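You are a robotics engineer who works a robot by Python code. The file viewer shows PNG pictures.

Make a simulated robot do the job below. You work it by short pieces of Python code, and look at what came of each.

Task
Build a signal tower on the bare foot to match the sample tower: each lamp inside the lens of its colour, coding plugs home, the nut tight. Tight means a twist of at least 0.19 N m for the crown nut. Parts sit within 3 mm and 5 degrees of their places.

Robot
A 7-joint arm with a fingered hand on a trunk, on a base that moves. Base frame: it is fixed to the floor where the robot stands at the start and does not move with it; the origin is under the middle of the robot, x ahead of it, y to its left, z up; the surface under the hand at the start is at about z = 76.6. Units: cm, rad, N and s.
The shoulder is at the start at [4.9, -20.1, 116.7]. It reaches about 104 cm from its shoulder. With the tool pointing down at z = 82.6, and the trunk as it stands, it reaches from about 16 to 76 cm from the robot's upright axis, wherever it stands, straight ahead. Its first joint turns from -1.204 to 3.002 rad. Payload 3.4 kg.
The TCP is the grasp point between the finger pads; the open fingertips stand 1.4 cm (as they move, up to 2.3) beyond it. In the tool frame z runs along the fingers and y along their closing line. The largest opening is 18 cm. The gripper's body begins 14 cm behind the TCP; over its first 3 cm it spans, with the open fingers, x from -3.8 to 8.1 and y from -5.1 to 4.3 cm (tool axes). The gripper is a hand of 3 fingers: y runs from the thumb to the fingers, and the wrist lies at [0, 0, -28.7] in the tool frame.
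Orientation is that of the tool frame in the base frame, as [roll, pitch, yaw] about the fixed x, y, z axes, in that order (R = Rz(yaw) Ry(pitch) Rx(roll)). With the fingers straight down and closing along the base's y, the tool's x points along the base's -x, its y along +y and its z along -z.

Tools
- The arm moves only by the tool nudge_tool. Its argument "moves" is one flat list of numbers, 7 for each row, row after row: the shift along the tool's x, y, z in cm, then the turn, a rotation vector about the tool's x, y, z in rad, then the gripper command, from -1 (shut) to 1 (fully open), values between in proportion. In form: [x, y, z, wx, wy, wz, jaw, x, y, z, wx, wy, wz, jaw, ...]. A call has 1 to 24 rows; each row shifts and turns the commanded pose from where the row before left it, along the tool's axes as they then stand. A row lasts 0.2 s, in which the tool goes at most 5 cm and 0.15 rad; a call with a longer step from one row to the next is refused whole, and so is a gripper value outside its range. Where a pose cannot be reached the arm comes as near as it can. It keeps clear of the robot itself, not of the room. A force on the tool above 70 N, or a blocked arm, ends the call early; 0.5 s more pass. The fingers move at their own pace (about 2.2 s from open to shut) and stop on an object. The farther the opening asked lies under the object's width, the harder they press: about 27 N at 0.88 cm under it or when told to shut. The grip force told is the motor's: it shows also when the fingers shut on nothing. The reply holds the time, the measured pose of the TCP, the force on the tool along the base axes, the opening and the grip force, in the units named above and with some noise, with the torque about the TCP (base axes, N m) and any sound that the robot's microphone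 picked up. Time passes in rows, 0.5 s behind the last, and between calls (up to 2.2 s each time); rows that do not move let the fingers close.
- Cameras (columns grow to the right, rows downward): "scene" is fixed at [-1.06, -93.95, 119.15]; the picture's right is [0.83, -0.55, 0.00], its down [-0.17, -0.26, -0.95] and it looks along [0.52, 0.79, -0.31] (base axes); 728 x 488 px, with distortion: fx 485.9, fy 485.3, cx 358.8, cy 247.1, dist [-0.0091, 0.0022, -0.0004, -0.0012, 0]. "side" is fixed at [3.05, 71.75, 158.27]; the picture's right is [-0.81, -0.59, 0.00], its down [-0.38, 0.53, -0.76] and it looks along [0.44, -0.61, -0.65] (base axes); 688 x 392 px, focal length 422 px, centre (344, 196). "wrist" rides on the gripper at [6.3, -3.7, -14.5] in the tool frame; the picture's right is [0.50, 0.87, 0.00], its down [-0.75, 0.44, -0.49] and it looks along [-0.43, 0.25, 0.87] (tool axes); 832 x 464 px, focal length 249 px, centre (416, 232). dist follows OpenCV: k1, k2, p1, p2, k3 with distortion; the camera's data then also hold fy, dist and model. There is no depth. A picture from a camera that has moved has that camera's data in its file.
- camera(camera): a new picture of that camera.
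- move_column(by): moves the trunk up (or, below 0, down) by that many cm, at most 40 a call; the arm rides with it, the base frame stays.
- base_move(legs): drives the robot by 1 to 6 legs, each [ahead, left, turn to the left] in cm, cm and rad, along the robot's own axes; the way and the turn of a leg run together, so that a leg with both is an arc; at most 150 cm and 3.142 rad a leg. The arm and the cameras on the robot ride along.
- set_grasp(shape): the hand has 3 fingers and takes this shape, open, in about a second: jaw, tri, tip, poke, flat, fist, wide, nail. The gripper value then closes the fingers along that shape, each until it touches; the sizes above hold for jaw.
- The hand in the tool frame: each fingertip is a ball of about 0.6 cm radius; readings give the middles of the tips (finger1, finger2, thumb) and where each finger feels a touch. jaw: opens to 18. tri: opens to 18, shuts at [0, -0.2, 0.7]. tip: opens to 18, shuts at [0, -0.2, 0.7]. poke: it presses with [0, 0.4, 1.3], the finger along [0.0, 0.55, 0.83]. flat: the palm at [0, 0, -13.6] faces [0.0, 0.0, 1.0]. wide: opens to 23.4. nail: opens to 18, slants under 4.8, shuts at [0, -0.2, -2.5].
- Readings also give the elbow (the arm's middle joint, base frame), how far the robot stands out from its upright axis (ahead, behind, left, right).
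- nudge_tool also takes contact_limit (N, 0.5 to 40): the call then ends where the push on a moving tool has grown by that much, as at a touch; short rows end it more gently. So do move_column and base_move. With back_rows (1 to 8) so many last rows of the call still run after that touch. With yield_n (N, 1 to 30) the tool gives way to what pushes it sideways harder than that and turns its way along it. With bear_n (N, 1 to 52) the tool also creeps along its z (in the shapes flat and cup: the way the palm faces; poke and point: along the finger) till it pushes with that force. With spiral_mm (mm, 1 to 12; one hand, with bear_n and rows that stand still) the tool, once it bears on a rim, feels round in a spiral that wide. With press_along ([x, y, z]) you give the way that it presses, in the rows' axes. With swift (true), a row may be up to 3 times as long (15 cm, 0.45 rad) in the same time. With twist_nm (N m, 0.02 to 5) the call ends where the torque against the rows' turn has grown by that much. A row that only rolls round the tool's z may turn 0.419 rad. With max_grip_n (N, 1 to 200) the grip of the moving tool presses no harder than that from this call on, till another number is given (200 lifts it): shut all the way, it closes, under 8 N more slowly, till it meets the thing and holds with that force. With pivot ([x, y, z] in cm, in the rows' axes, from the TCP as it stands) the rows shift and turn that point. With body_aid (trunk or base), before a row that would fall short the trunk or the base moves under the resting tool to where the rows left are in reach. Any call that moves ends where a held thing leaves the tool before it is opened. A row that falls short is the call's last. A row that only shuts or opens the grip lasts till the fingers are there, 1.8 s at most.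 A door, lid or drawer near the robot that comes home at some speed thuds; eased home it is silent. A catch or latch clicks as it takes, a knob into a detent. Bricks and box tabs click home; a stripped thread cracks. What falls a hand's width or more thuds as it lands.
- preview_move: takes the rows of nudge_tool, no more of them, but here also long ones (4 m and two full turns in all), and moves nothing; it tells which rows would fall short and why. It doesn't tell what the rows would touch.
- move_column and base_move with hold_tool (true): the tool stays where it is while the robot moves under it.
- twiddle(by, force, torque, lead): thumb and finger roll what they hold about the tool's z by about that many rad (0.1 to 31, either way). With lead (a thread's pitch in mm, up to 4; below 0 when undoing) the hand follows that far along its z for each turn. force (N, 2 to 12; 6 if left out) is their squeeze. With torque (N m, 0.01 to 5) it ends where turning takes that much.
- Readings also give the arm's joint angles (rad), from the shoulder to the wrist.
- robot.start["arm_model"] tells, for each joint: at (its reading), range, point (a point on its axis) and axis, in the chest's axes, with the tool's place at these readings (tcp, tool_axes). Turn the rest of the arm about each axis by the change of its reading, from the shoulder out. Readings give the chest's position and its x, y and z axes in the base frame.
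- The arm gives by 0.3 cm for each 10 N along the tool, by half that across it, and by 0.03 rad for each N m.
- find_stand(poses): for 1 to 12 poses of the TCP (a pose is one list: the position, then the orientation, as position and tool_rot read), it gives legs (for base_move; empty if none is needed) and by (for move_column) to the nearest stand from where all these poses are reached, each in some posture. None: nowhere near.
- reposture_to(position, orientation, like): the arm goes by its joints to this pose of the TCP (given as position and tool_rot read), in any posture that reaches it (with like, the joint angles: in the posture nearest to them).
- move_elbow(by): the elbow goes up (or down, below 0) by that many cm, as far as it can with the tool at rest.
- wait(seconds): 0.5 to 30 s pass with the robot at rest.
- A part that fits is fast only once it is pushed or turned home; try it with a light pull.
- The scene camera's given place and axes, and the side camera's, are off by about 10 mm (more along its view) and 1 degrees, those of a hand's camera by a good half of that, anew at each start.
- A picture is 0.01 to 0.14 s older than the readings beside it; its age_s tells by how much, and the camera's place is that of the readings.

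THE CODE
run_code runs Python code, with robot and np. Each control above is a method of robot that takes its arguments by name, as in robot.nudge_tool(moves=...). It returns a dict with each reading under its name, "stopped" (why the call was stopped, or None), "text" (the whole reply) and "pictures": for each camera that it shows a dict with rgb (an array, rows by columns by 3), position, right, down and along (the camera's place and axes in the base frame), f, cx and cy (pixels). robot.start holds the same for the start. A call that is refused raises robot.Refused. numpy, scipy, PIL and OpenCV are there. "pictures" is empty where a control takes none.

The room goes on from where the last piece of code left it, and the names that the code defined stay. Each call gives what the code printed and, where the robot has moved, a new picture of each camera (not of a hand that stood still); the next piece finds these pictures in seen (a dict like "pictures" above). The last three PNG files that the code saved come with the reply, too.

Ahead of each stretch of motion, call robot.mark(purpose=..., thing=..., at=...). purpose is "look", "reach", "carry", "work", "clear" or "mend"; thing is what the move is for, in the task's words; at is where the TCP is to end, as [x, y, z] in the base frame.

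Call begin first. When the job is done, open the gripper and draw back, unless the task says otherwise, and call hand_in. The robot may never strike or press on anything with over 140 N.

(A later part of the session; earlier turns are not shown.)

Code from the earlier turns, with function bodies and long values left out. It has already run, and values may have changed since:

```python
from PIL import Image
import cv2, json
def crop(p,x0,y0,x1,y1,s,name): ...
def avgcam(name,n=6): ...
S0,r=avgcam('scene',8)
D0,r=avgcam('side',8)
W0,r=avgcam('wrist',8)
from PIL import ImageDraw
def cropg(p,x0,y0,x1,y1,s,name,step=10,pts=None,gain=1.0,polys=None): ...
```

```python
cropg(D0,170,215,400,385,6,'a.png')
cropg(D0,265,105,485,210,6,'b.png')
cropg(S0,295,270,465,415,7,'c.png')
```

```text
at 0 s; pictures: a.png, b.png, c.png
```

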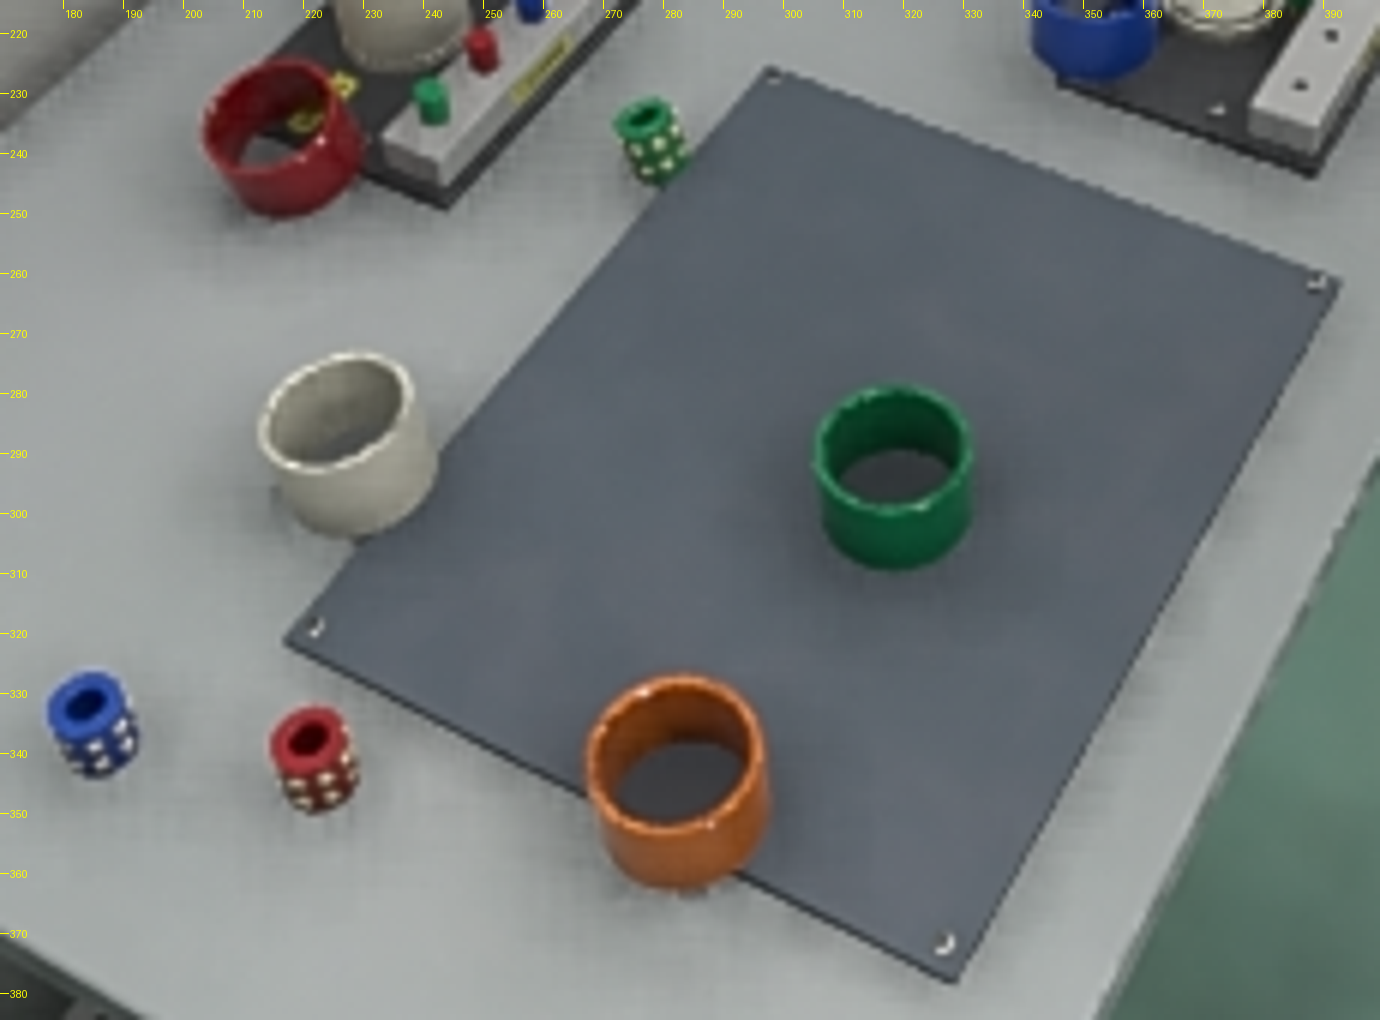

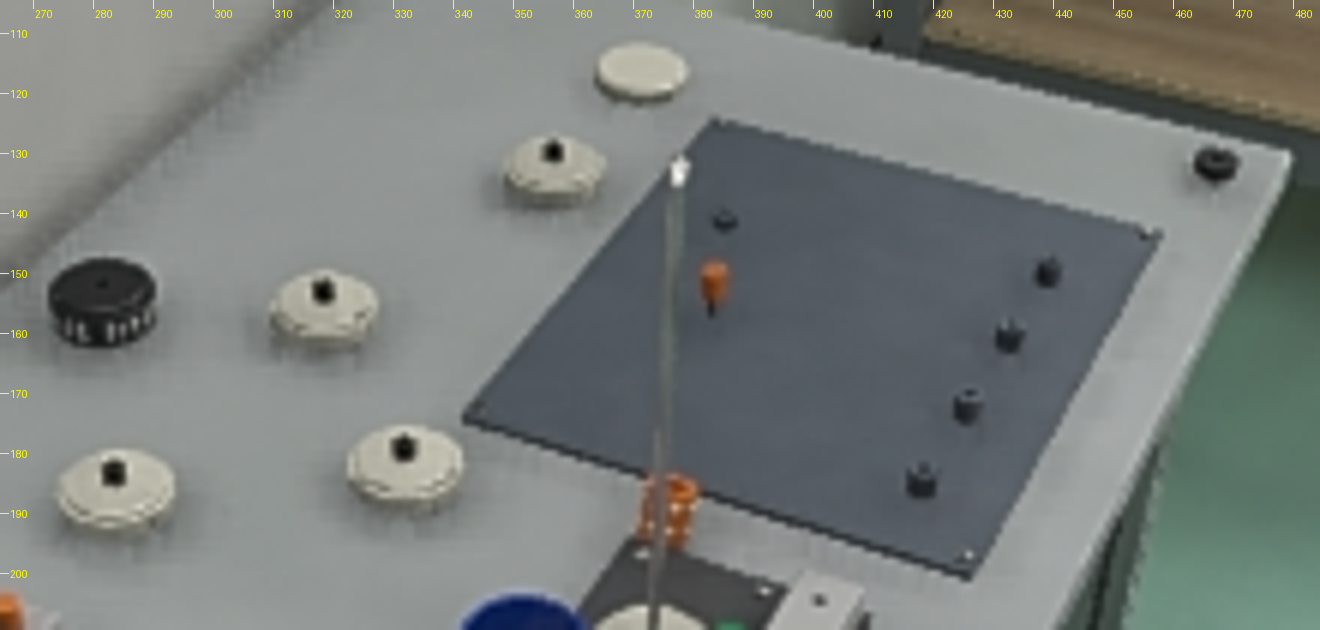

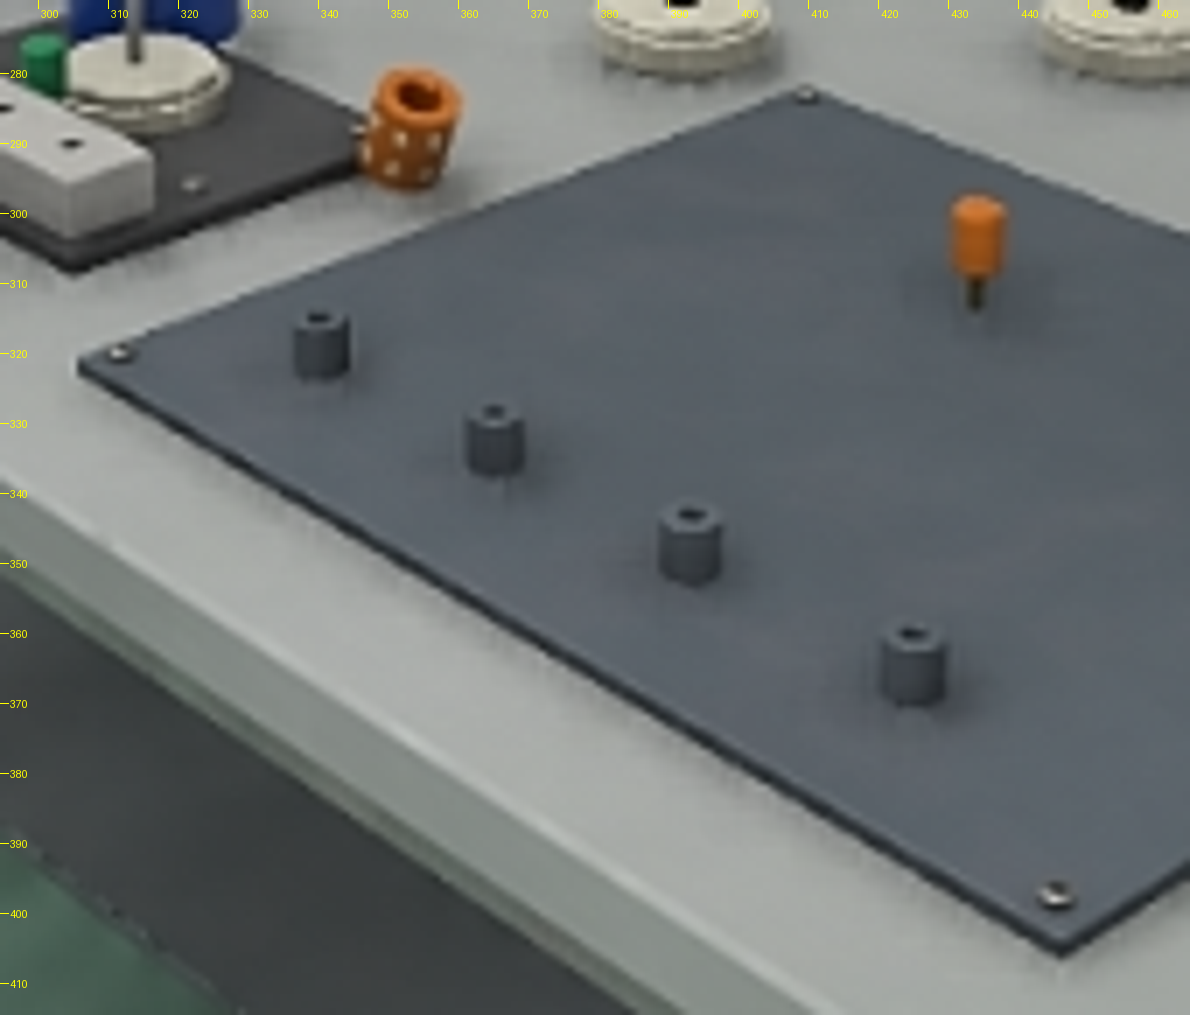

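```python
from scipy.spatial.transform import Rotation as Rot
from scipy.optimize import least_squares
np.set_printoptions(precision=3,suppress=True,linewidth=160)
def cv_(x0,y0,s): return lambda X,Y:(x0+X/s-0.5,y0+Y/s-0.5)
obs={'W0':{},'S':{},'D':{}}
f=cv_(410,60,8)
for k,v in dict(hA=(458,411),hB=(582,467),hC=(701,523),hD=(819,579),s1=(341,513),s2=(773,707),s3=(242,737),R_nl=(221,75),rodtop=(856,1045),rodbase=(521,719),pB=(641,143),pR=(808,258),pG=(590,587),lampO=(148,701)).items(): obs['W0'][k]=f(*v)
f=cv_(215,0,4.5)
for k,v in dict(b4=(400,130),b3=(570,211),b2=(731,288),b1=(883,360),R_fr=(185,616),R_fl=(799,852),pO=(578,628),cap=(100,723),d4=(353,820),d3=(670,1019),d1=(904,922),d2=(957,1142),buz=(703,1192)).items(): obs['W0'][k]=f(*v)
f=cv_(440,110,4.5)
for k,v in dict(L_nr=(513,74),L_nl=(1008,319),L_fr=(231,524),snut=(301,1170),lampG=(313,612)).items(): obs['W0'][k]=f(*v)
f=cv_(330,115,8)
for k,v in dict(hA=(573,719),hB=(534,782),hC=(495,847),hD=(454,913),s1=(500,708),s2=(344,946),s3=(337,659),R_nl=(771,659),rodtop=(386,137),rodbase=(351,776),pB=(741,797),pR=(676,886),pG=(453,762),pO=(433,277),b1=(710,545),b2=(772,445),b3=(827,353),d4=(218,113),R_fl=(120,468),lampO=(380,570)).items(): obs['D'][k]=f(*v)
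f=cv_(170,215,6)
for k,v in dict(L_nr=(1316,283),L_nl=(944,942),L_fl=(315,626),L_fr=(774,76),lampG=(645,116),lampB=(87,703),lampR=(309,738)).items(): obs['D'][k]=f(*v)
f=cv_(265,105,6)
for k,v in dict(buz=(102,284),d2=(113,465),d1=(404,441),d3=(323,284),R_nr=(1146,234),nut=(1216,157),cap=(641,68)).items(): obs['D'][k]=f(*v)
obs['D']['snut']=cv_(195,120,8)(183,101)
f=cv_(245,225,10)
for k,v in dict(hA=(601,656),hB=(504,604),hC=(410,555),hD=(320,513),s1=(776,712),rodbase=(694,538),pB=(284,715),pR=(175,632),pG=(562,513),lampO=(1098,585)).items(): obs['S'][k]=f(*v)
f=cv_(175,150,7)
for k,v in dict(rodtop=(940,61),L_nr=(465,905),L_nl=(72,679),L_fl=(661,549),L_fr=(1104,724),lampB=(655,459),lampR=(530,501),lampG=(1052,616)).items(): obs['S'][k]=f(*v)
f=cv_(295,270,7)
for k,v in dict(R_nl=(120,353),R_nr=(1056,895),R_fl=(807,95),b1=(320,317),b2=(494,411),b3=(691,514),b4=(913,633),pO=(978,206)).items(): obs['S'][k]=f(*v)
f=cv_(370,230,5)
for k,v in dict(R_fr=(870,530),cap=(1061,490),nut=(609,1005),buz=(485,103),d2=(166,84),d1=(113,182),d3=(433,184),d4=(731,338)).items(): obs['S'][k]=f(*v)
obs['S']['snut']=cv_(320,125,9)(428,106)

def camR(p): 
    R=np.array([p['right'],p['down'],p['along']]).T
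    u,s,vt=np.linalg.svd(R); return u@vt
def Rtool(rpy): return Rot.from_euler('xyz',rpy).as_matrix()
def mkcam(p,d=np.zeros(6)):
    R=camR(p)
    return dict(C=np.array(p['position'])+R@d[:3],R=R@Rot.from_rotvec(d[3:6]).as_matrix(),f=p['f'],fy=p.get('fy',p['f']),cx=p['cx']-0.5,cy=p['cy']-0.5,dist=p.get('dist',None))
def proj(c,X):
    X=np.asarray(X,float); q=(X-c['C'])@c['R']
    x=q[...,0]/q[...,2];y=q[...,1]/q[...,2]
    if c['dist'] is not None:
        k1,k2,p1,p2,k3=c['dist'];r2=x*x+y*y;rad=1+k1*r2+k2*r2*r2
        x,y=x*rad+2*p1*x*y+p2*(r2+2*x*x),y*rad+p1*(r2+2*y*y)+2*p2*x*y
    return np.stack([c['f']*x+c['cx'],c['fy']*y+c['cy']],-1)
def ray(c,uv):
    x=(uv[0]-c['cx'])/c['f'];y=(uv[1]-c['cy'])/c['fy']
    if c['dist'] is not None:
        x,y=cv2.undistortPoints(np.array([[[x,y]]]),np.eye(3),np.array(c['dist']))[0,0]
    d=c['R']@np.array([x,y,1.]);return d/np.linalg.norm(d)
def onz(c,uv,z):
    d=ray(c,uv);return c['C']+d*(z-c['C'][2])/d[2]
def tri(cs,uvs):
    A=np.zeros((3,3));b=np.zeros(3)
    for c,uv in zip(cs,uvs):
        d=ray(c,uv);M=np.eye(3)-np.outer(d,d);A+=M;b+=M@c['C']
    return np.linalg.solve(A,b)
pics={'S':S0,'D':D0,'W0':W0}
names=sorted(set(k for o in obs.values() for k in o))
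cams={k:mkcam(p) for k,p in pics.items()}
X0={n:tri([cams[k] for k in obs if n in obs[k]],[obs[k][n] for k in obs if n in obs[k]]) for n in names}
screws=['R_nl','R_nr','R_fl','R_fr','L_nl','L_nr','L_fl','L_fr']
def res(x):
    cs={'S':mkcam(S0,x[0:6]),'D':mkcam(D0,x[6:12]),'W0':mkcam(W0,x[12:18])}
    X=dict(zip(names,x[18:].reshape(-1,3)))
    r=[]
    for k in obs:
        for n,uv in obs[k].items(): r+=list((proj(cs[k],X[n])-uv)/0.4)
    r+=list(x[0:6]/[.7,.7,1.2,.012,.012,.012])+list(x[6:12]/[.7,.7,1.2,.012,.012,.012])+list(x[12:18]/[.35,.35,.5,.007,.007,.007])
    zs=np.array([X[n][2] for n in screws]); r+=list((zs-zs.mean())/0.03)
    r+=list((X['rodtop'][:2]-X['rodbase'][:2])/0.05)
    return np.array(r)
x0=np.concatenate([np.zeros(18)]+[X0[n] for n in names])
sol=least_squares(res,x0,loss='soft_l1')
x=sol.x;print(x[:18].reshape(3,6),np.sqrt(np.mean(sol.fun**2)))
XP=dict(zip(names,x[18:].reshape(-1,3)))
cams={'S':mkcam(S0,x[0:6]),'D':mkcam(D0,x[6:12]),'W0':mkcam(W0,x[12:18])}
for n in names: print(n,XP[n],[ (k,np.round(proj(cams[k],XP[n])-obs[k][n],1).tolist()) for k in obs if n in obs[k]])
```

```text
[[ 0.624  0.264  2.731 -0.002 -0.012  0.007]
 [-0.248  0.257  0.037  0.001  0.008  0.012]
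 [ 0.031 -0.083 -0.715 -0.    -0.004 -0.001]] 0.44478507696672276
L_fl [55.968 44.286 76.496] [('S', [-0.0, -0.0]), ('D', [-0.0, -0.0])]
L_fr [60.255 12.593 76.5  ] [('W0', [-0.1, 0.1]), ('S', [0.2, -0.1]), ('D', [0.2, 0.5])]
L_nl [29.649 40.655 76.499] [('W0', [-0.2, -0.2]), ('S', [0.2, -0.3]), ('D', [0.1, 0.3])]
L_nr [34.004  8.916 76.494] [('W0', [-0.1, 0.0]), ('S', [-0.2, -0.2]), ('D', [0.0, -0.0])]
R_fl [ 64.14  -14.796  76.488] [('W0', [0.1, -0.0]), ('S', [-0.0, -0.2]), ('D', [0.1, -0.6])]
R_fr [ 68.398 -46.536  76.497] [('W0', [0.2, -0.1]), ('S', [0.1, -0.0])]
R_nl [ 37.766 -18.508  76.5  ] [('W0', [-0.1, -0.3]), ('S', [0.0, -0.0]), ('D', [-0.8, 0.3])]
R_nr [ 42.134 -50.16   76.498] [('S', [-0.1, 0.1]), ('D', [-0.2, -0.2])]
b1 [ 41.949 -22.012  77.817] [('W0', [0.2, 0.0]), ('S', [0.1, 0.1]), ('D', [0.1, -0.1])]
b2 [ 42.879 -28.888  77.798] [('W0', [0.1, -0.1]), ('S', [0.1, -0.0]), ('D', [-0.1, 0.0])]
b3 [ 43.824 -35.768  77.817] [('W0', [0.1, 0.0]), ('S', [0.0, 0.0]), ('D', [0.1, -0.1])]
b4 [ 44.754 -42.654  77.799] [('W0', [0.0, -0.0]), ('S', [0.0, -0.0])]
buz [86.134 -9.973 78.507] [('W0', [0.1, 0.0]), ('S', [0.0, 0.1]), ('D', [0.0, -0.2])]
cap [ 75.695 -48.956  76.916] [('W0', [0.1, -0.0]), ('S', [0.0, 0.0]), ('D', [-0.0, -0.2])]
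d1 [64.178 -8.203 78.453] [('W0', [-0.0, 0.2]), ('S', [0.0, 0.0]), ('D', [0.2, 0.1])]
d2 [75.033  1.75  78.48 ] [('W0', [-0.0, 0.0]), ('S', [0.0, -0.1]), ('D', [0.0, 0.1])]
d3 [ 76.021 -16.796  78.483] [('W0', [-0.1, 0.2]), ('S', [-0.0, -0.0]), ('D', [0.2, 0.1])]
d4 [ 73.552 -35.884  78.493] [('W0', [-0.3, 0.3]), ('S', [-0.2, 0.0]), ('D', [0.2, 0.2])]
hA [41.014 -9.487 78.563] [('W0', [-0.0, -0.2]), ('S', [0.1, -0.1]), ('D', [-0.1, 0.2])]
hB [40.519 -5.943 78.571] [('W0', [-0.1, 0.0]), ('S', [-0.1, -0.0]), ('D', [0.0, 0.0])]
hC [40.025 -2.415 78.575] [('W0', [0.1, 0.0]), ('S', [0.0, 0.1]), ('D', [0.0, -0.1])]
hD [39.532  1.134 78.538] [('W0', [-0.0, -0.1]), ('S', [0.1, -0.1]), ('D', [-0.0, 0.2])]
lampB [58.928 51.703 78.521] [('S', [-0.2, 0.1]), ('D', [-0.1, -0.1])]
lampG [61.823 19.242 78.761] [('W0', [0.0, 0.0]), ('S', [0.1, -0.1]), ('D', [0.1, 0.1])]
lampO [ 50.994 -12.621  78.787] [('W0', [0.1, -0.1]), ('S', [-0.1, 0.1]), ('D', [-0.3, -0.4])]
lampR [51.517 48.161 78.492] [('S', [-0.1, 0.1]), ('D', [-0.1, -0.1])]
nut [ 41.599 -59.055  77.155] [('S', [0.0, -0.0]), ('D', [0.1, 0.1])]
pB [34.185 -9.117 78.816] [('W0', [-0.1, 0.2]), ('S', [-0.1, -0.0]), ('D', [0.2, 0.0])]
pG [42.766 -4.26  79.565] [('W0', [-0.1, 0.2]), ('S', [-0.0, -0.1]), ('D', [0.2, 0.1])]
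pO [ 58.497 -29.116  79.461] [('W0', [-0.0, 0.1]), ('S', [0.0, -0.1]), ('D', [0.1, 0.1])]
pR [34.019 -4.041 78.807] [('W0', [0.1, 0.1]), ('S', [0.0, 0.1]), ('D', [0.1, -0.1])]
rodbase [46.366 -3.305 77.815] [('W0', [0.1, -0.2]), ('S', [-0.1, 0.1]), ('D', [-0.3, -0.1])]
rodtop [ 46.356  -3.299 104.049] [('W0', [-0.0, 0.1]), ('S', [-0.1, 0.4]), ('D', [-0.0, -0.8])]
s1 [ 44.495 -10.407  76.743] [('W0', [0.1, -0.3]), ('S', [0.1, 0.0]), ('D', [-0.5, -0.1])]
s2 [42.65   2.937 76.743] [('W0', [0.0, -0.1]), ('D', [-0.2, -0.0])]
s3 [50.799 -9.521 76.598] [('W0', [0.0, -0.2]), ('D', [-0.2, -0.1])]
snut [ 76.239  19.82  104.893] [('W0', [-0.1, 0.3]), ('S', [-0.0, 0.1]), ('D', [0.2, 0.2])]
at 0 s; pictures: none, as the robot has not moved
```

```python
def circ(c,r,ax=(0,0,1),n=48):
    ax=np.array(ax,float);ax/=np.linalg.norm(ax)
    a=np.cross(ax,[1,0,0.01]);a/=np.linalg.norm(a);b=np.cross(ax,a)
    t=np.linspace(0,2*np.pi,n,endpoint=False)
    return np.array(c)+r*(np.outer(np.cos(t),a)+np.outer(np.sin(t),b))
from scipy.ndimage import map_coordinates
def samp(p,uv):
    a=p.get('f32',p['rgb']).astype(float)
    return np.stack([map_coordinates(a[...,i],[uv[...,1],uv[...,0]],order=1,mode='nearest') for i in range(3)],-1)
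sx=XP['snut'][:2]
# width at a few heights
for k in ['S','D']:
    c=cams[k]; d=np.r_[sx,0]-c['C']; d[2]=0; d/=np.linalg.norm(d); n=np.array([-d[1],d[0],0])
    for z in [88.5,93,97.5]:
        s=np.arange(-4,4.01,0.1); col=samp(pics[k],proj(c,np.r_[sx,z]+np.outer(s,n)))
        sat=col.max(1)-col.min(1)
        m=sat>0.5*np.median(sat[25:55]); print(k,z,s[m][0],s[m][-1])
for k in ['S','D']:
    c=cams[k]; d=np.r_[sx,0]-c['C']; d[2]=0; d/=np.linalg.norm(d)
    zs=np.arange(75.6,106,0.1); pts=np.c_[np.tile(sx-2.85*d[:2],(len(zs),1)),zs]
    col=samp(pics[k],proj(c,pts)); g=np.linalg.norm(np.gradient(col,axis=0),axis=1)
    print(k,[(round(zs[i],1),int(g[i])) for i in range(1,len(zs)-1) if g[i]>g[i-1] and g[i]>=g[i+1] and g[i]>8])
for nm,k,uv in [('plate corner top','S',(304.9,306.0)),]:
    pass
# pin feet of the plugs and the table height
for n,k,uv in [('pR','S',cv_(245,225,10)(182,768)),('pB','S',cv_(245,225,10)(290,857)),('pO','S',cv_(295,270,7)(976,309)),('pR head bottom','S',cv_(245,225,10)(178,712)),('pB head bottom','S',cv_(245,225,10)(286,798))]:
    c=cams[k];d=ray(c,uv);P0=XP[n[:2]];t=np.dot(P0[:2]-c['C'][:2],d[:2])/np.dot(d[:2],d[:2]);print(n,c['C']+t*d)
```

```text
S 88.5 -2.4999999999999987 2.800000000000006
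S 93 -2.699999999999999 2.800000000000006
S 97.5 -2.699999999999999 2.800000000000006
D 88.5 -2.899999999999999 3.000000000000006
D 93 -2.699999999999999 2.800000000000006
D 97.5 -2.699999999999999 2.7000000000000064
S [(np.float64(76.0), 17), (np.float64(77.2), 23), (np.float64(81.9), 9), (np.float64(82.2), 35), (np.float64(86.0), 62), (np.float64(87.1), 37), (np.float64(90.8), 41), (np.float64(91.9), 38), (np.float64(95.8), 30), (np.float64(96.3), 18), (np.float64(96.6), 85), (np.float64(100.1), 8), (np.float64(100.4), 20), (np.float64(100.9), 21), (np.float64(102.0), 39), (np.float64(102.2), 63), (np.float64(103.3), 23), (np.float64(103.6), 88), (np.float64(104.9), 30), (np.float64(105.4), 37)]
D [(np.float64(75.9), 12), (np.float64(76.5), 11), (np.float64(77.1), 9), (np.float64(82.4), 34), (np.float64(86.0), 37), (np.float64(87.2), 30), (np.float64(90.8), 25), (np.float64(91.9), 37), (np.float64(95.6), 22), (np.float64(96.3), 12), (np.float64(96.6), 48), (np.float64(100.4), 14), (np.float64(100.8), 15), (np.float64(101.6), 13), (np.float64(101.9), 33), (np.float64(102.4), 50), (np.float64(103.3), 37), (np.float64(103.8), 29), (np.float64(104.9), 62), (np.float64(105.7), 24)]
pR [33.947 -4.014 75.778]
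pB [34.134 -9.097 75.726]
pO [ 58.541 -29.157  76.367]
pR head bottom [33.956 -4.017 77.044]
pB head bottom [34.139 -9.099 77.016]
at 0 s; pictures: none, as the robot has not moved
```

```python
r0=robot.start
T0=np.array(r0['position']);R0=Rtool(r0['tool_rot'])
tips=T0+np.array(r0['fingertips'])@R0.T
print(tips)
cropg(S0,280,0,420,100,8,'a.png',pts=proj(cams['S'],tips),gain=1.3)
cropg(D0,335,0,440,80,10,'b.png',pts=proj(cams['D'],tips),gain=1.3)
cropg(W0,190,100,660,464,2.8,'c.png',pts=proj(cams['W0'],tips),gain=1.3,step=20)
```

```text
[[ 41.616 -11.344 118.994]
 [ 58.136 -11.424 118.991]
 [ 49.844 -25.739 118.935]]
at 0 s; pictures: a.png, b.png, c.png
```

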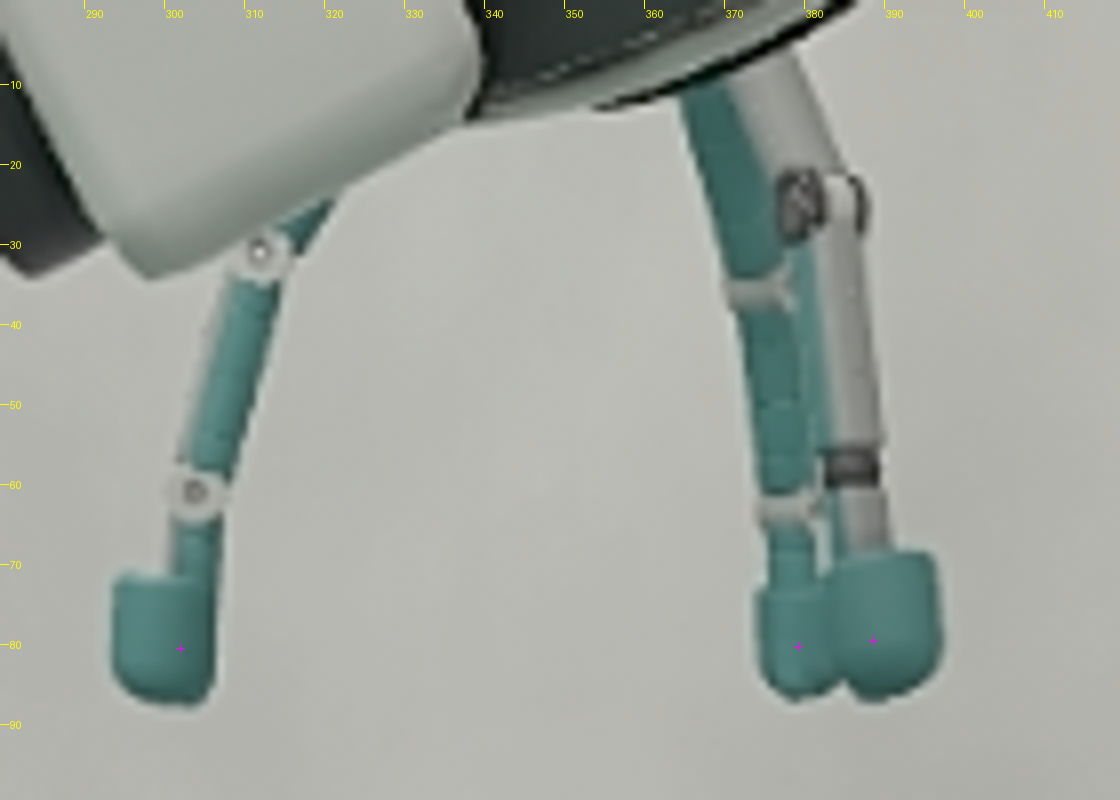

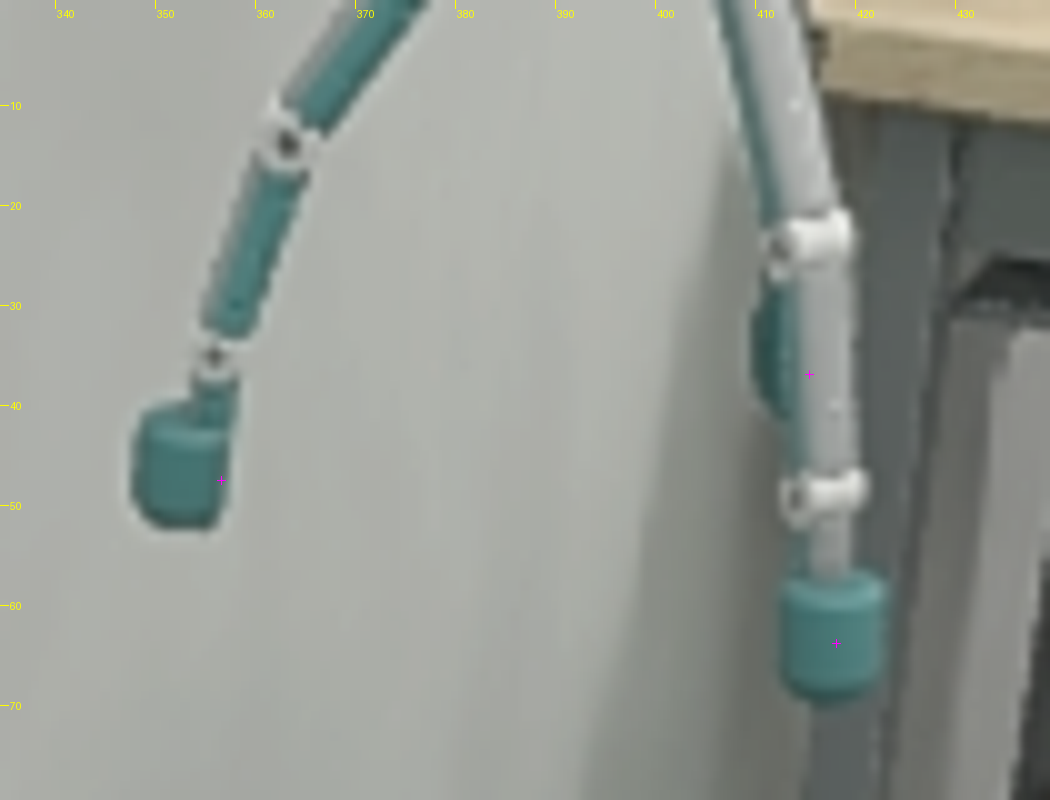

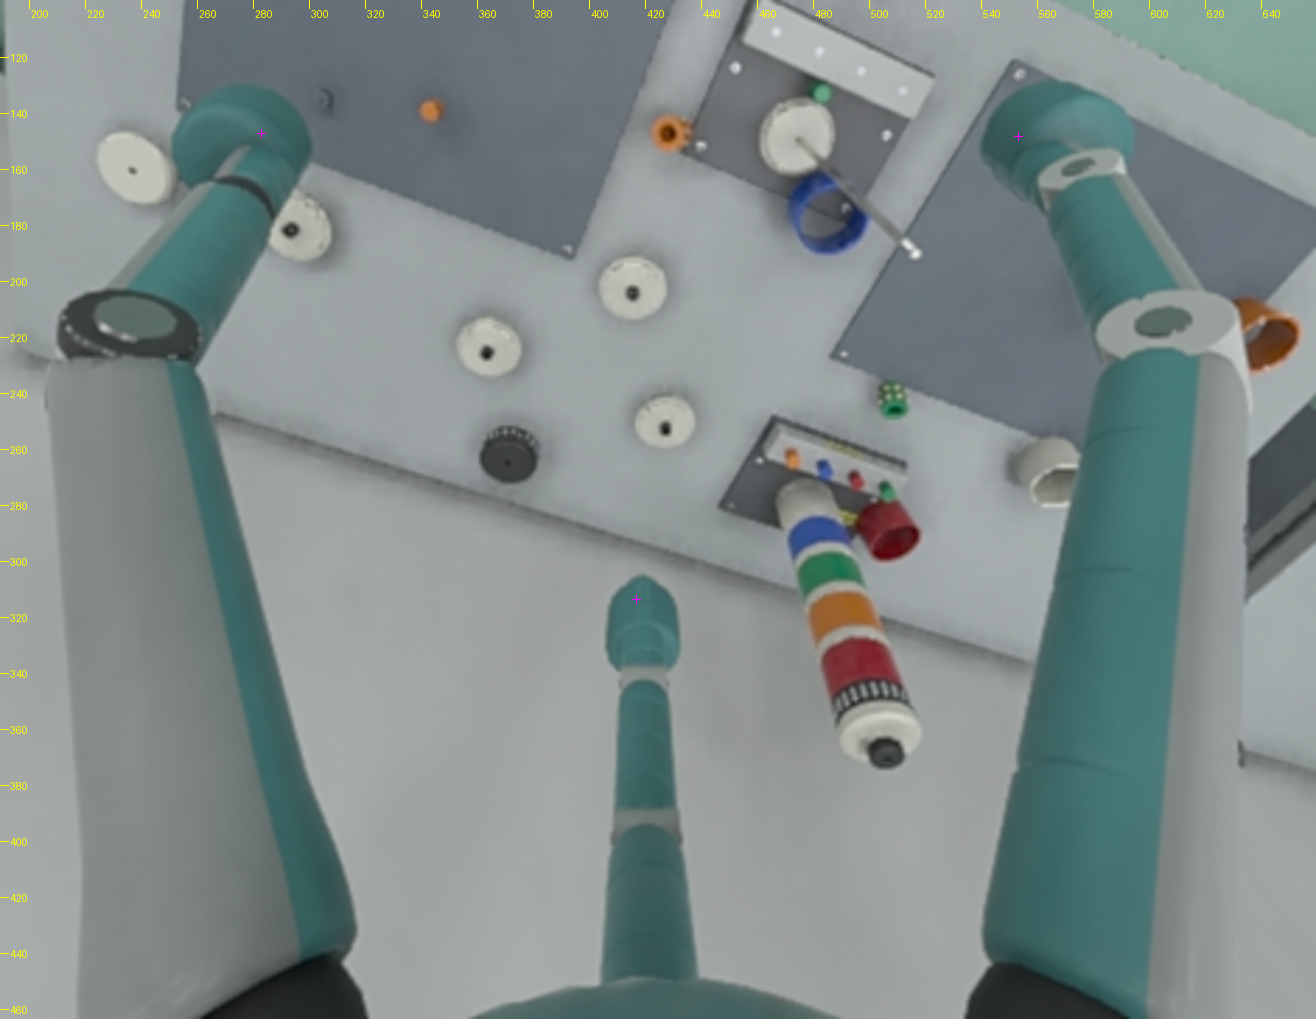

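```python
RN=np.diag([-1.,1,-1])
def Rz(a): return Rot.from_euler('z',a,degrees=True).as_matrix()
def ori(psi,tilt=0,lean=None):
    # psi: yaw from the start (deg); the hand's body leans by tilt toward base direction lean (default: toward finger1)
    if lean is None: lean=150+psi
    l=np.radians(lean); ax=np.array([-np.sin(l),np.cos(l),0])
    return Rot.from_rotvec(ax*np.radians(tilt)).as_matrix()@Rz(psi)@RN
def rpy(R): return Rot.from_matrix(R).as_euler('xyz').tolist()
ST={'r':robot.start,'jaw':1.0}
def cur():
    r=ST['r'];return np.array(r['position'],float),Rtool(r['tool_rot'])
def jw(w): return float(np.clip(w/9.-1,-1,1))
def rows_from(poses,jaws,p0=None,R0=None):
    if p0 is None: p0,R0=cur()
    out=[]
    for (p,R),j in zip(poses,jaws):
        out+=list(R0.T@(p-p0))+list(Rot.from_matrix(R0.T@R).as_rotvec())+[j]; p0,R0=p,R
    return [float(v) for v in out]
def prev(p,R):
    return robot.preview_move(moves=rows_from([(np.array(p,float),R)],[ST['jaw']]))
print(prev([58.5,-29.1,88],ori(38))['text'])
print(prev([41,-9.5,82],ori(38))['text'])
print(prev([34,-4,80],ori(38))['text'])
ps=[robot.camera(camera='wrist')['pictures']['wrist'] for i in range(6)]
print(np.array([np.r_[p['position'],p['along'],p['right']] for p in ps]))
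def fs(lst):
    r=robot.find_stand(poses=[list(map(float,p))+rpy(R) for p,R in lst]);return r['text']
print(fs([([58.9,51.7,79],ori(60,20)),([46.4,-3.3,112],ori(60,20)),([46.4,-3.3,82],ori(90,20)),([86,-10,79],ori(38)),([75.7,-49,78],ori(38)),([41.6,-59,78],ori(38))]))
print(fs([([58.9,51.7,79],ori(60,20)),([46.4,-3.3,112],ori(60,20)),([46.4,-3.3,82],ori(90,20)),([73.5,-36,79],ori(38)),([74,27,80],ori(38))]))
```

```text
every row is in reach
fingertips at the last pose, as now bent (base frame): [[49.0, -30.4, 87.4], [62.1, -20.2, 87.5], [64.4, -36.7, 87.5]]
every row is in reach
fingertips at the last pose, as now bent (base frame): [[31.5, -10.8, 81.4], [44.6, -0.6, 81.4], [46.9, -17.1, 81.4]]
every row is in reach
fingertips at the last pose, as now bent (base frame): [[24.5, -5.3, 79.4], [37.6, 4.9, 79.4], [39.9, -11.6, 79.4]]
[[ 43.56  -19.96  134.2     0.424   0.247  -0.871  -0.5     0.866   0.002]
 [ 43.56  -19.96  134.2     0.424   0.247  -0.871  -0.5     0.866   0.002]
 [ 43.56  -19.96  134.2     0.424   0.247  -0.871  -0.5     0.866   0.002]
 [ 43.56  -19.96  134.2     0.424   0.247  -0.871  -0.5     0.866   0.002]
 [ 43.56  -19.96  134.2     0.424   0.247  -0.871  -0.5     0.866   0.002]
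 [ 43.56  -19.96  134.2     0.424   0.247  -0.871  -0.5     0.866   0.002]]
legs: [[7.5, 15.0, 0.0]]
by: -20.0
legs: [[7.5, 15.0, 0.0]]
by: -20.0
at 0 s; pictures: scene, wrist, side
```

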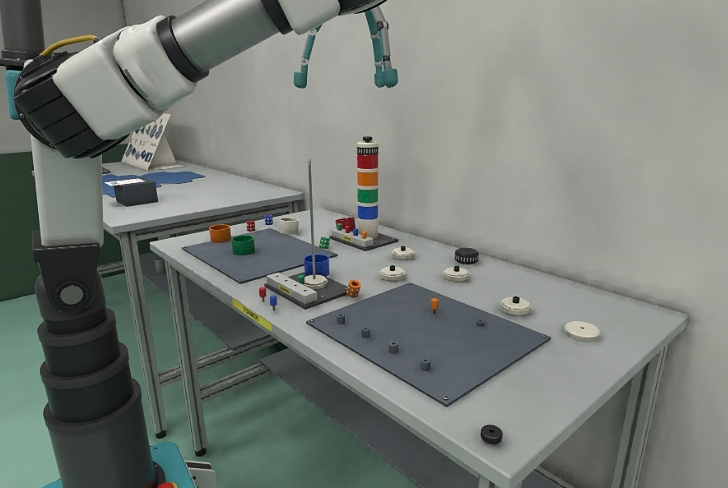

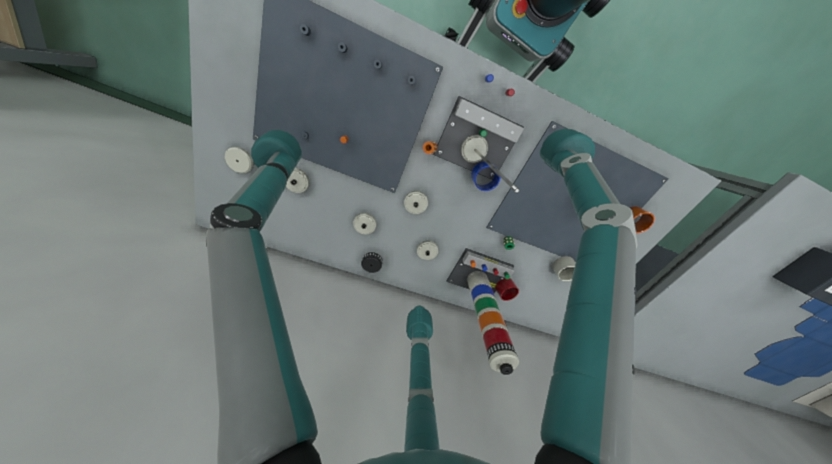

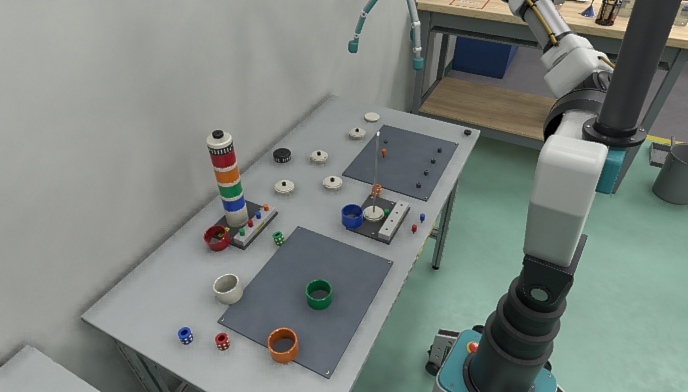

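```python
from scipy.spatial.transform import Slerp
VIEWS={}; LOG=[]
def show(r):
    keys=['position','tool_rot','contact_force','torque','grip_width','grip_force','fingertips','joint angles','elbow']
    skip=('trunk travel','robot x','stands out','chest','shape')
    print(' | '.join(l for l in r['text'].split('\n') if not l.startswith(skip)), '| STOP:',r['stopped'])
def took(r,quiet=False):
    ST['r']=r; LOG.append({k:v for k,v in r.items() if k!='pictures'})
    if not quiet: show(r)
    return r
def smooth_path(pts,blend):
    # polyline with rounded corners; returns dense points and the fractional waypoint index of each
    pts=[np.array(p,float) for p in pts]; out=[pts[0]];idx=[0.]
    def seg(a,b,ia,ib):
        for t in np.linspace(0,1,30)[1:]: out.append(a+(b-a)*t);idx.append(ia+(ib-ia)*t)
    last=pts[0];il=0.
    for i in range(1,len(pts)-1):
        a,b,c=pts[i-1],pts[i],pts[i+1];la=np.linalg.norm(b-a)+1e-9;lc=np.linalg.norm(c-b)+1e-9
        bl=blend[i-1] if hasattr(blend,'__len__') else blend
        fa=min(bl/la,0.5 if i>1 else 0.9);fc=min(bl/lc,0.5 if i<len(pts)-2 else 0.9)
        s=b+(a-b)*fa;e=b+(c-b)*fc
        seg(last,s,il,i-fa)
        for t in np.linspace(0,1,30)[1:]:
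            out.append((1-t)**2*s+2*t*(1-t)*b+t*t*e);idx.append((1-t)**2*(i-fa)+2*t*(1-t)*i+t*t*(i+fc))
        last=e;il=i+fc
    seg(last,pts[-1],il,len(pts)-1)
    return np.array(out),np.array(idx)
def plan(wps,v=3.5,w=0.12,blend=5,n=None,start=None,ramp=0.25):
    # wps: list of (p,R,jaw); None keeps the one before
    p0,R0=cur() if start is None else start
    Ps=[p0];Rs=[R0];Js=[ST['jaw']]
    for p,R,j in wps:
        Ps.append(np.array(p,float));Rs.append(Rs[-1] if R is None else R);Js.append(Js[-1] if j is None else j)
    D,I=smooth_path(Ps,blend); sl=Slerp(np.arange(len(Rs)),Rot.from_matrix(np.array(Rs)))
    I=np.clip(I,0,len(Rs)-1);Q=sl(I)
    dp=np.linalg.norm(np.diff(D,axis=0),axis=1);da=(Q[:-1].inv()*Q[1:]).magnitude()
    c=np.r_[0,np.cumsum(np.maximum(dp/v,da/w)+1e-9)]
    if n is None: n=int(max(2,np.ceil(c[-1]/(1-ramp))))
    t=np.linspace(0,1,2001);vel=np.minimum(1,np.minimum(t,1-t)/ramp+1e-3);s=np.cumsum(vel);s=(s-s[0])/(s[-1]-s[0])
    sk=np.interp(np.arange(1,n+1)/n,t,s)*c[-1]
    ii=np.interp(sk,c,I);pp=np.c_[[np.interp(sk,c,D[:,k]) for k in range(3)]].T
    return [(pp[k],sl(ii[k]).as_matrix()) for k in range(n)],[float(np.interp(ii[k],np.arange(len(Js)),Js)) for k in range(n)],(p0,R0)
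def go(wps,v=3.5,w=0.12,blend=5,n=None,hold=0,quiet=False,check=True,ramp=0.25,start=None,**kw):
    poses,jaws,(p0,R0)=plan(wps,v,w,blend,n,start=start,ramp=ramp)
    poses+= [poses[-1]]*hold; jaws+=[jaws[-1]]*hold
    rows=rows_from(poses,jaws,p0,R0)
    N=len(poses); k=int(np.ceil(N/24)); per=int(np.ceil(N/k))
    for i in range(k):
        part=rows[7*per*i:7*per*(i+1)]
        if check:
            t=robot.preview_move(moves=part)['text']
            if not t.startswith('every row is in reach'): print('PREVIEW',t); raise RuntimeError('not in reach')
        r=robot.nudge_tool(moves=part,**kw); ST['jaw']=part[-1]
        took(r,quiet or (i<k-1 and not r['stopped']))
        if r['stopped']: break
    p,R=cur(); ST['goal']=poses[-1]
    if not quiet: print('rows',N,'err',p-poses[-1][0],'rot err deg',np.degrees(Rot.from_matrix(R@poses[-1][1].T).as_rotvec()))
    return r
def view(name,n=4):
    q,_=avgcam('wrist',n); q['tcp']=cur(); q['tips']=np.array(ST['r']['fingertips']); VIEWS[name]=q; return q
W0['tcp']=(T0,R0);VIEWS['W0']=W0
robot.mark(purpose='reach',thing='orange coding plug',at=[58.5,-29.1,80.5])
took(robot.set_grasp(shape='tip'))
r=go([([58.5,-29.1,92],ori(38),jw(4.0))])
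W1=view('W1')
```

```text
clock: 0.9 | position: [49.79, -16.18, 119.64] | tool_rot: [3.14, -0.002, -3.141] | contact_force: [-0.2, 0.3, -0.1] | torque: [-0.02, 0.0, -0.04] | grip_width: 17.97 | grip_force: 0.0 | fingertips: [[8.21, 4.82, 0.7], [-8.31, 4.73, 0.67], [-0.01, -9.58, 0.72]] | joint angles: [2.183, 0.702, -1.485, 1.478, -1.189, 2.011, 2.452] | elbow: [32.07, -42.52, 132.56] | STOP: None
clock: 4.8 | position: [58.58, -28.99, 92.23] | tool_rot: [3.141, -0.002, -2.484] | contact_force: [-0.2, -0.3, 1.1] | torque: [0.02, 0.01, 0.0] | grip_width: 3.9 | grip_force: 0.0 | fingertips: [[2.33, 1.36, 0.67], [-2.3, 1.35, 0.78], [0.05, -2.62, 0.7]] | joint angles: [1.894, 0.948, -1.801, 1.496, -1.44, 1.541, 1.445] | elbow: [29.15, -49.65, 121.93] | joints allow a turn about the tool's z of: [1.571, -4.363] | STOP: None
rows 13 err [0.08 0.11 0.23] rot err deg [-0.043  0.111 -0.323]
at 5 s; pictures: scene, wrist, side
```

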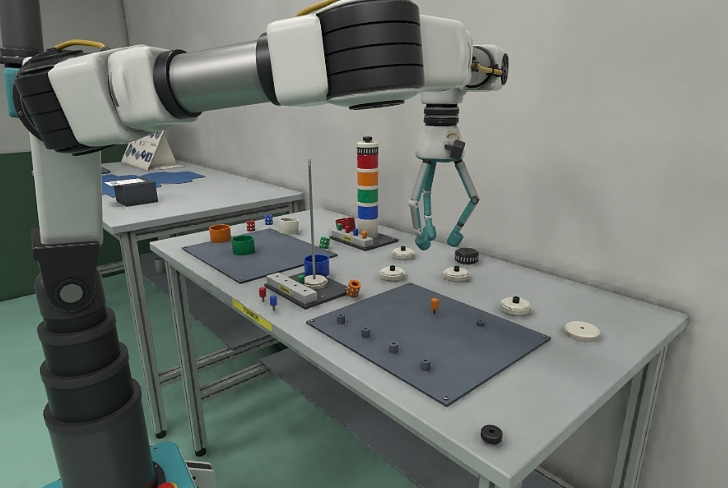

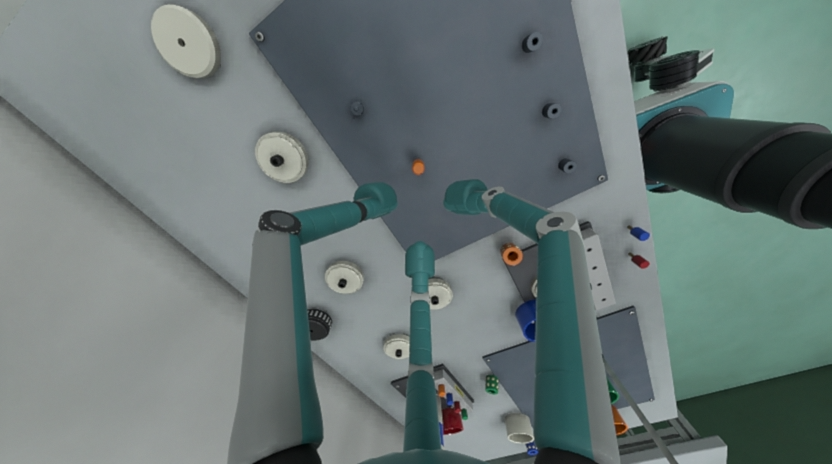

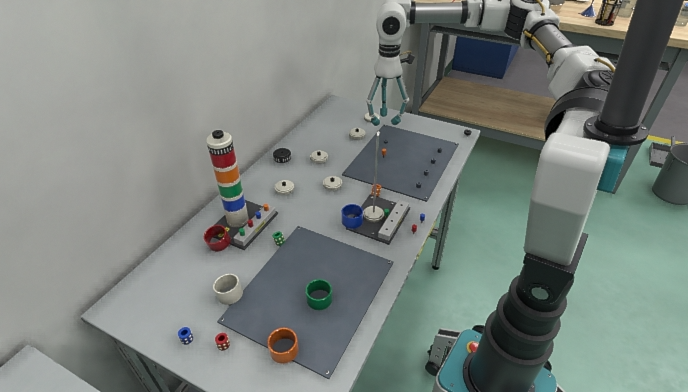

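```python
S1,_=avgcam('scene',4);D1,_=avgcam('side',4)
T1,R1=cur();tips=T1+np.array(ST['r']['fingertips'])@R1.T
cropg(S1,395,80,500,260,6.5,'a.png',pts=proj(cams['S'],tips),gain=1.2)
cropg(D1,355,10,425,135,9,'b.png',pts=proj(cams['D'],tips),gain=1.2)
cropg(W1,140,0,440,380,3.5,'c.png',step=20,gain=1.2)
```

```text
at 5 s; pictures: a.png, b.png, c.png
```

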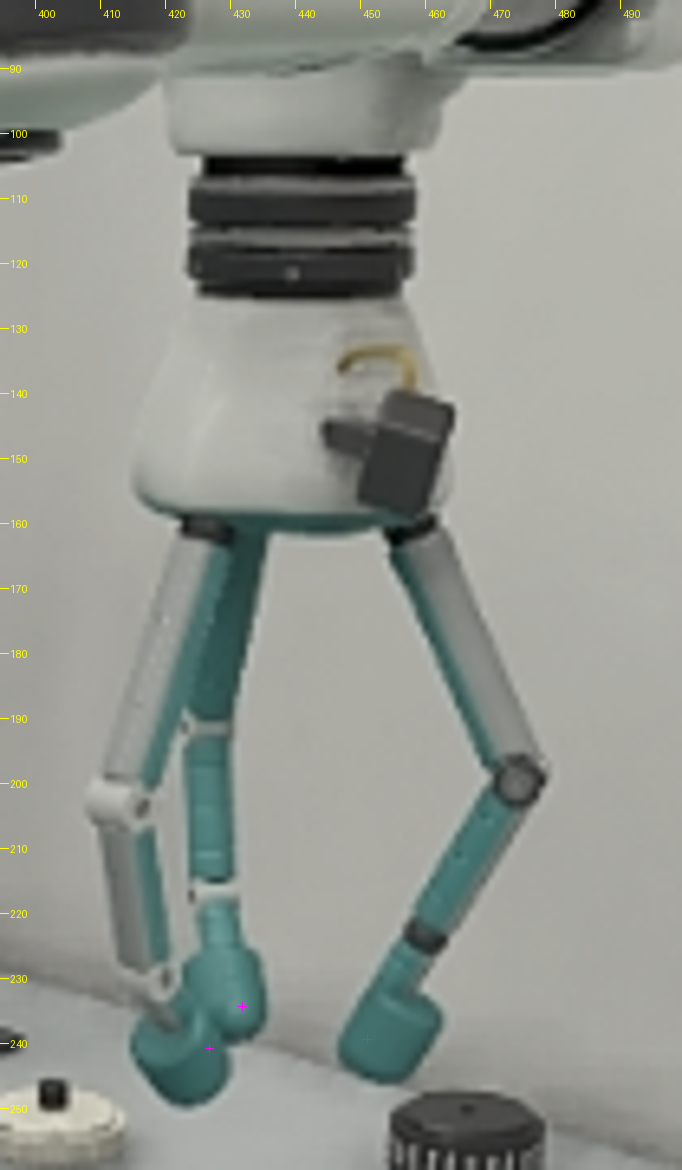

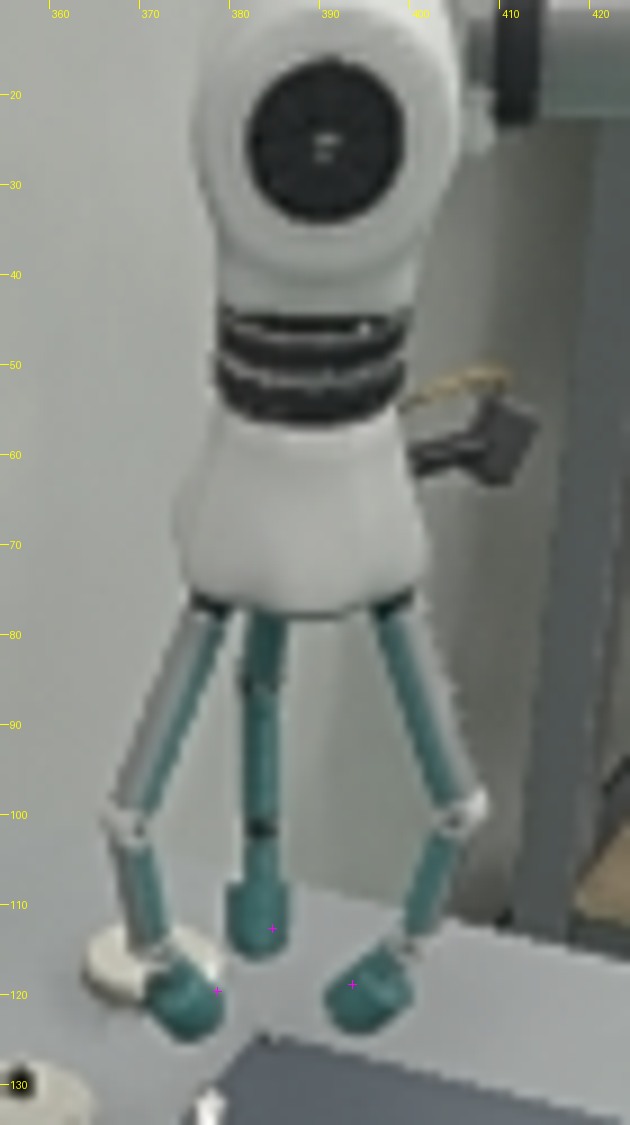

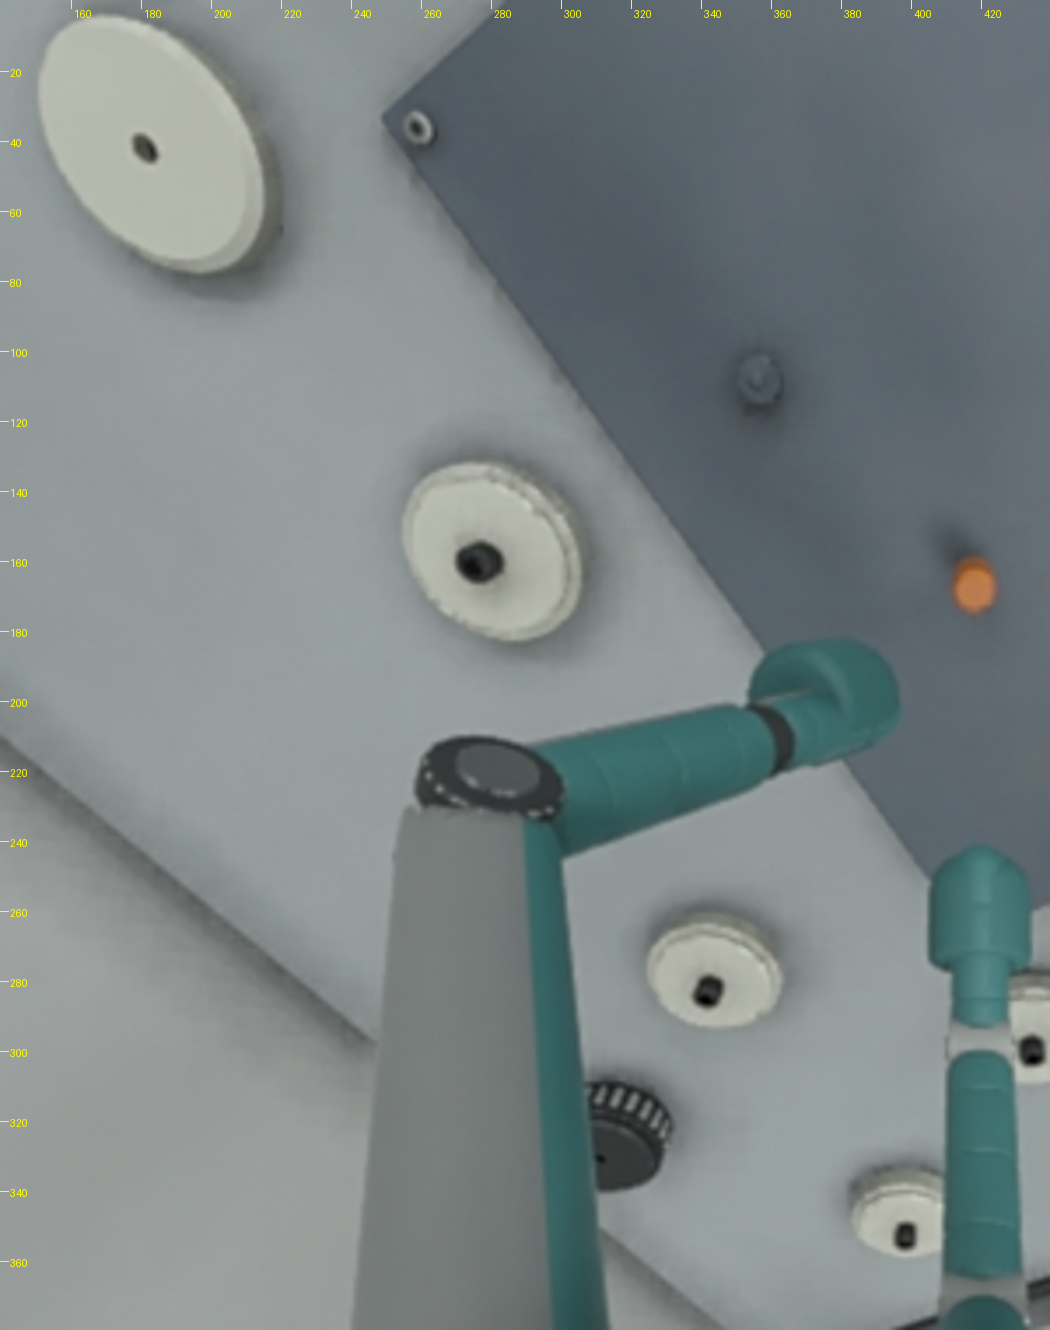

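```python
cropg(W1,400,20,680,320,4,'a.png',step=20,gain=1.2)
cropg(W1,370,290,700,464,4,'b.png',step=20,gain=1.2)
cropg(W1,240,120,320,195,12,'c.png',step=10,gain=1.0)
```

```text
at 5 s; pictures: a.png, b.png, c.png
```

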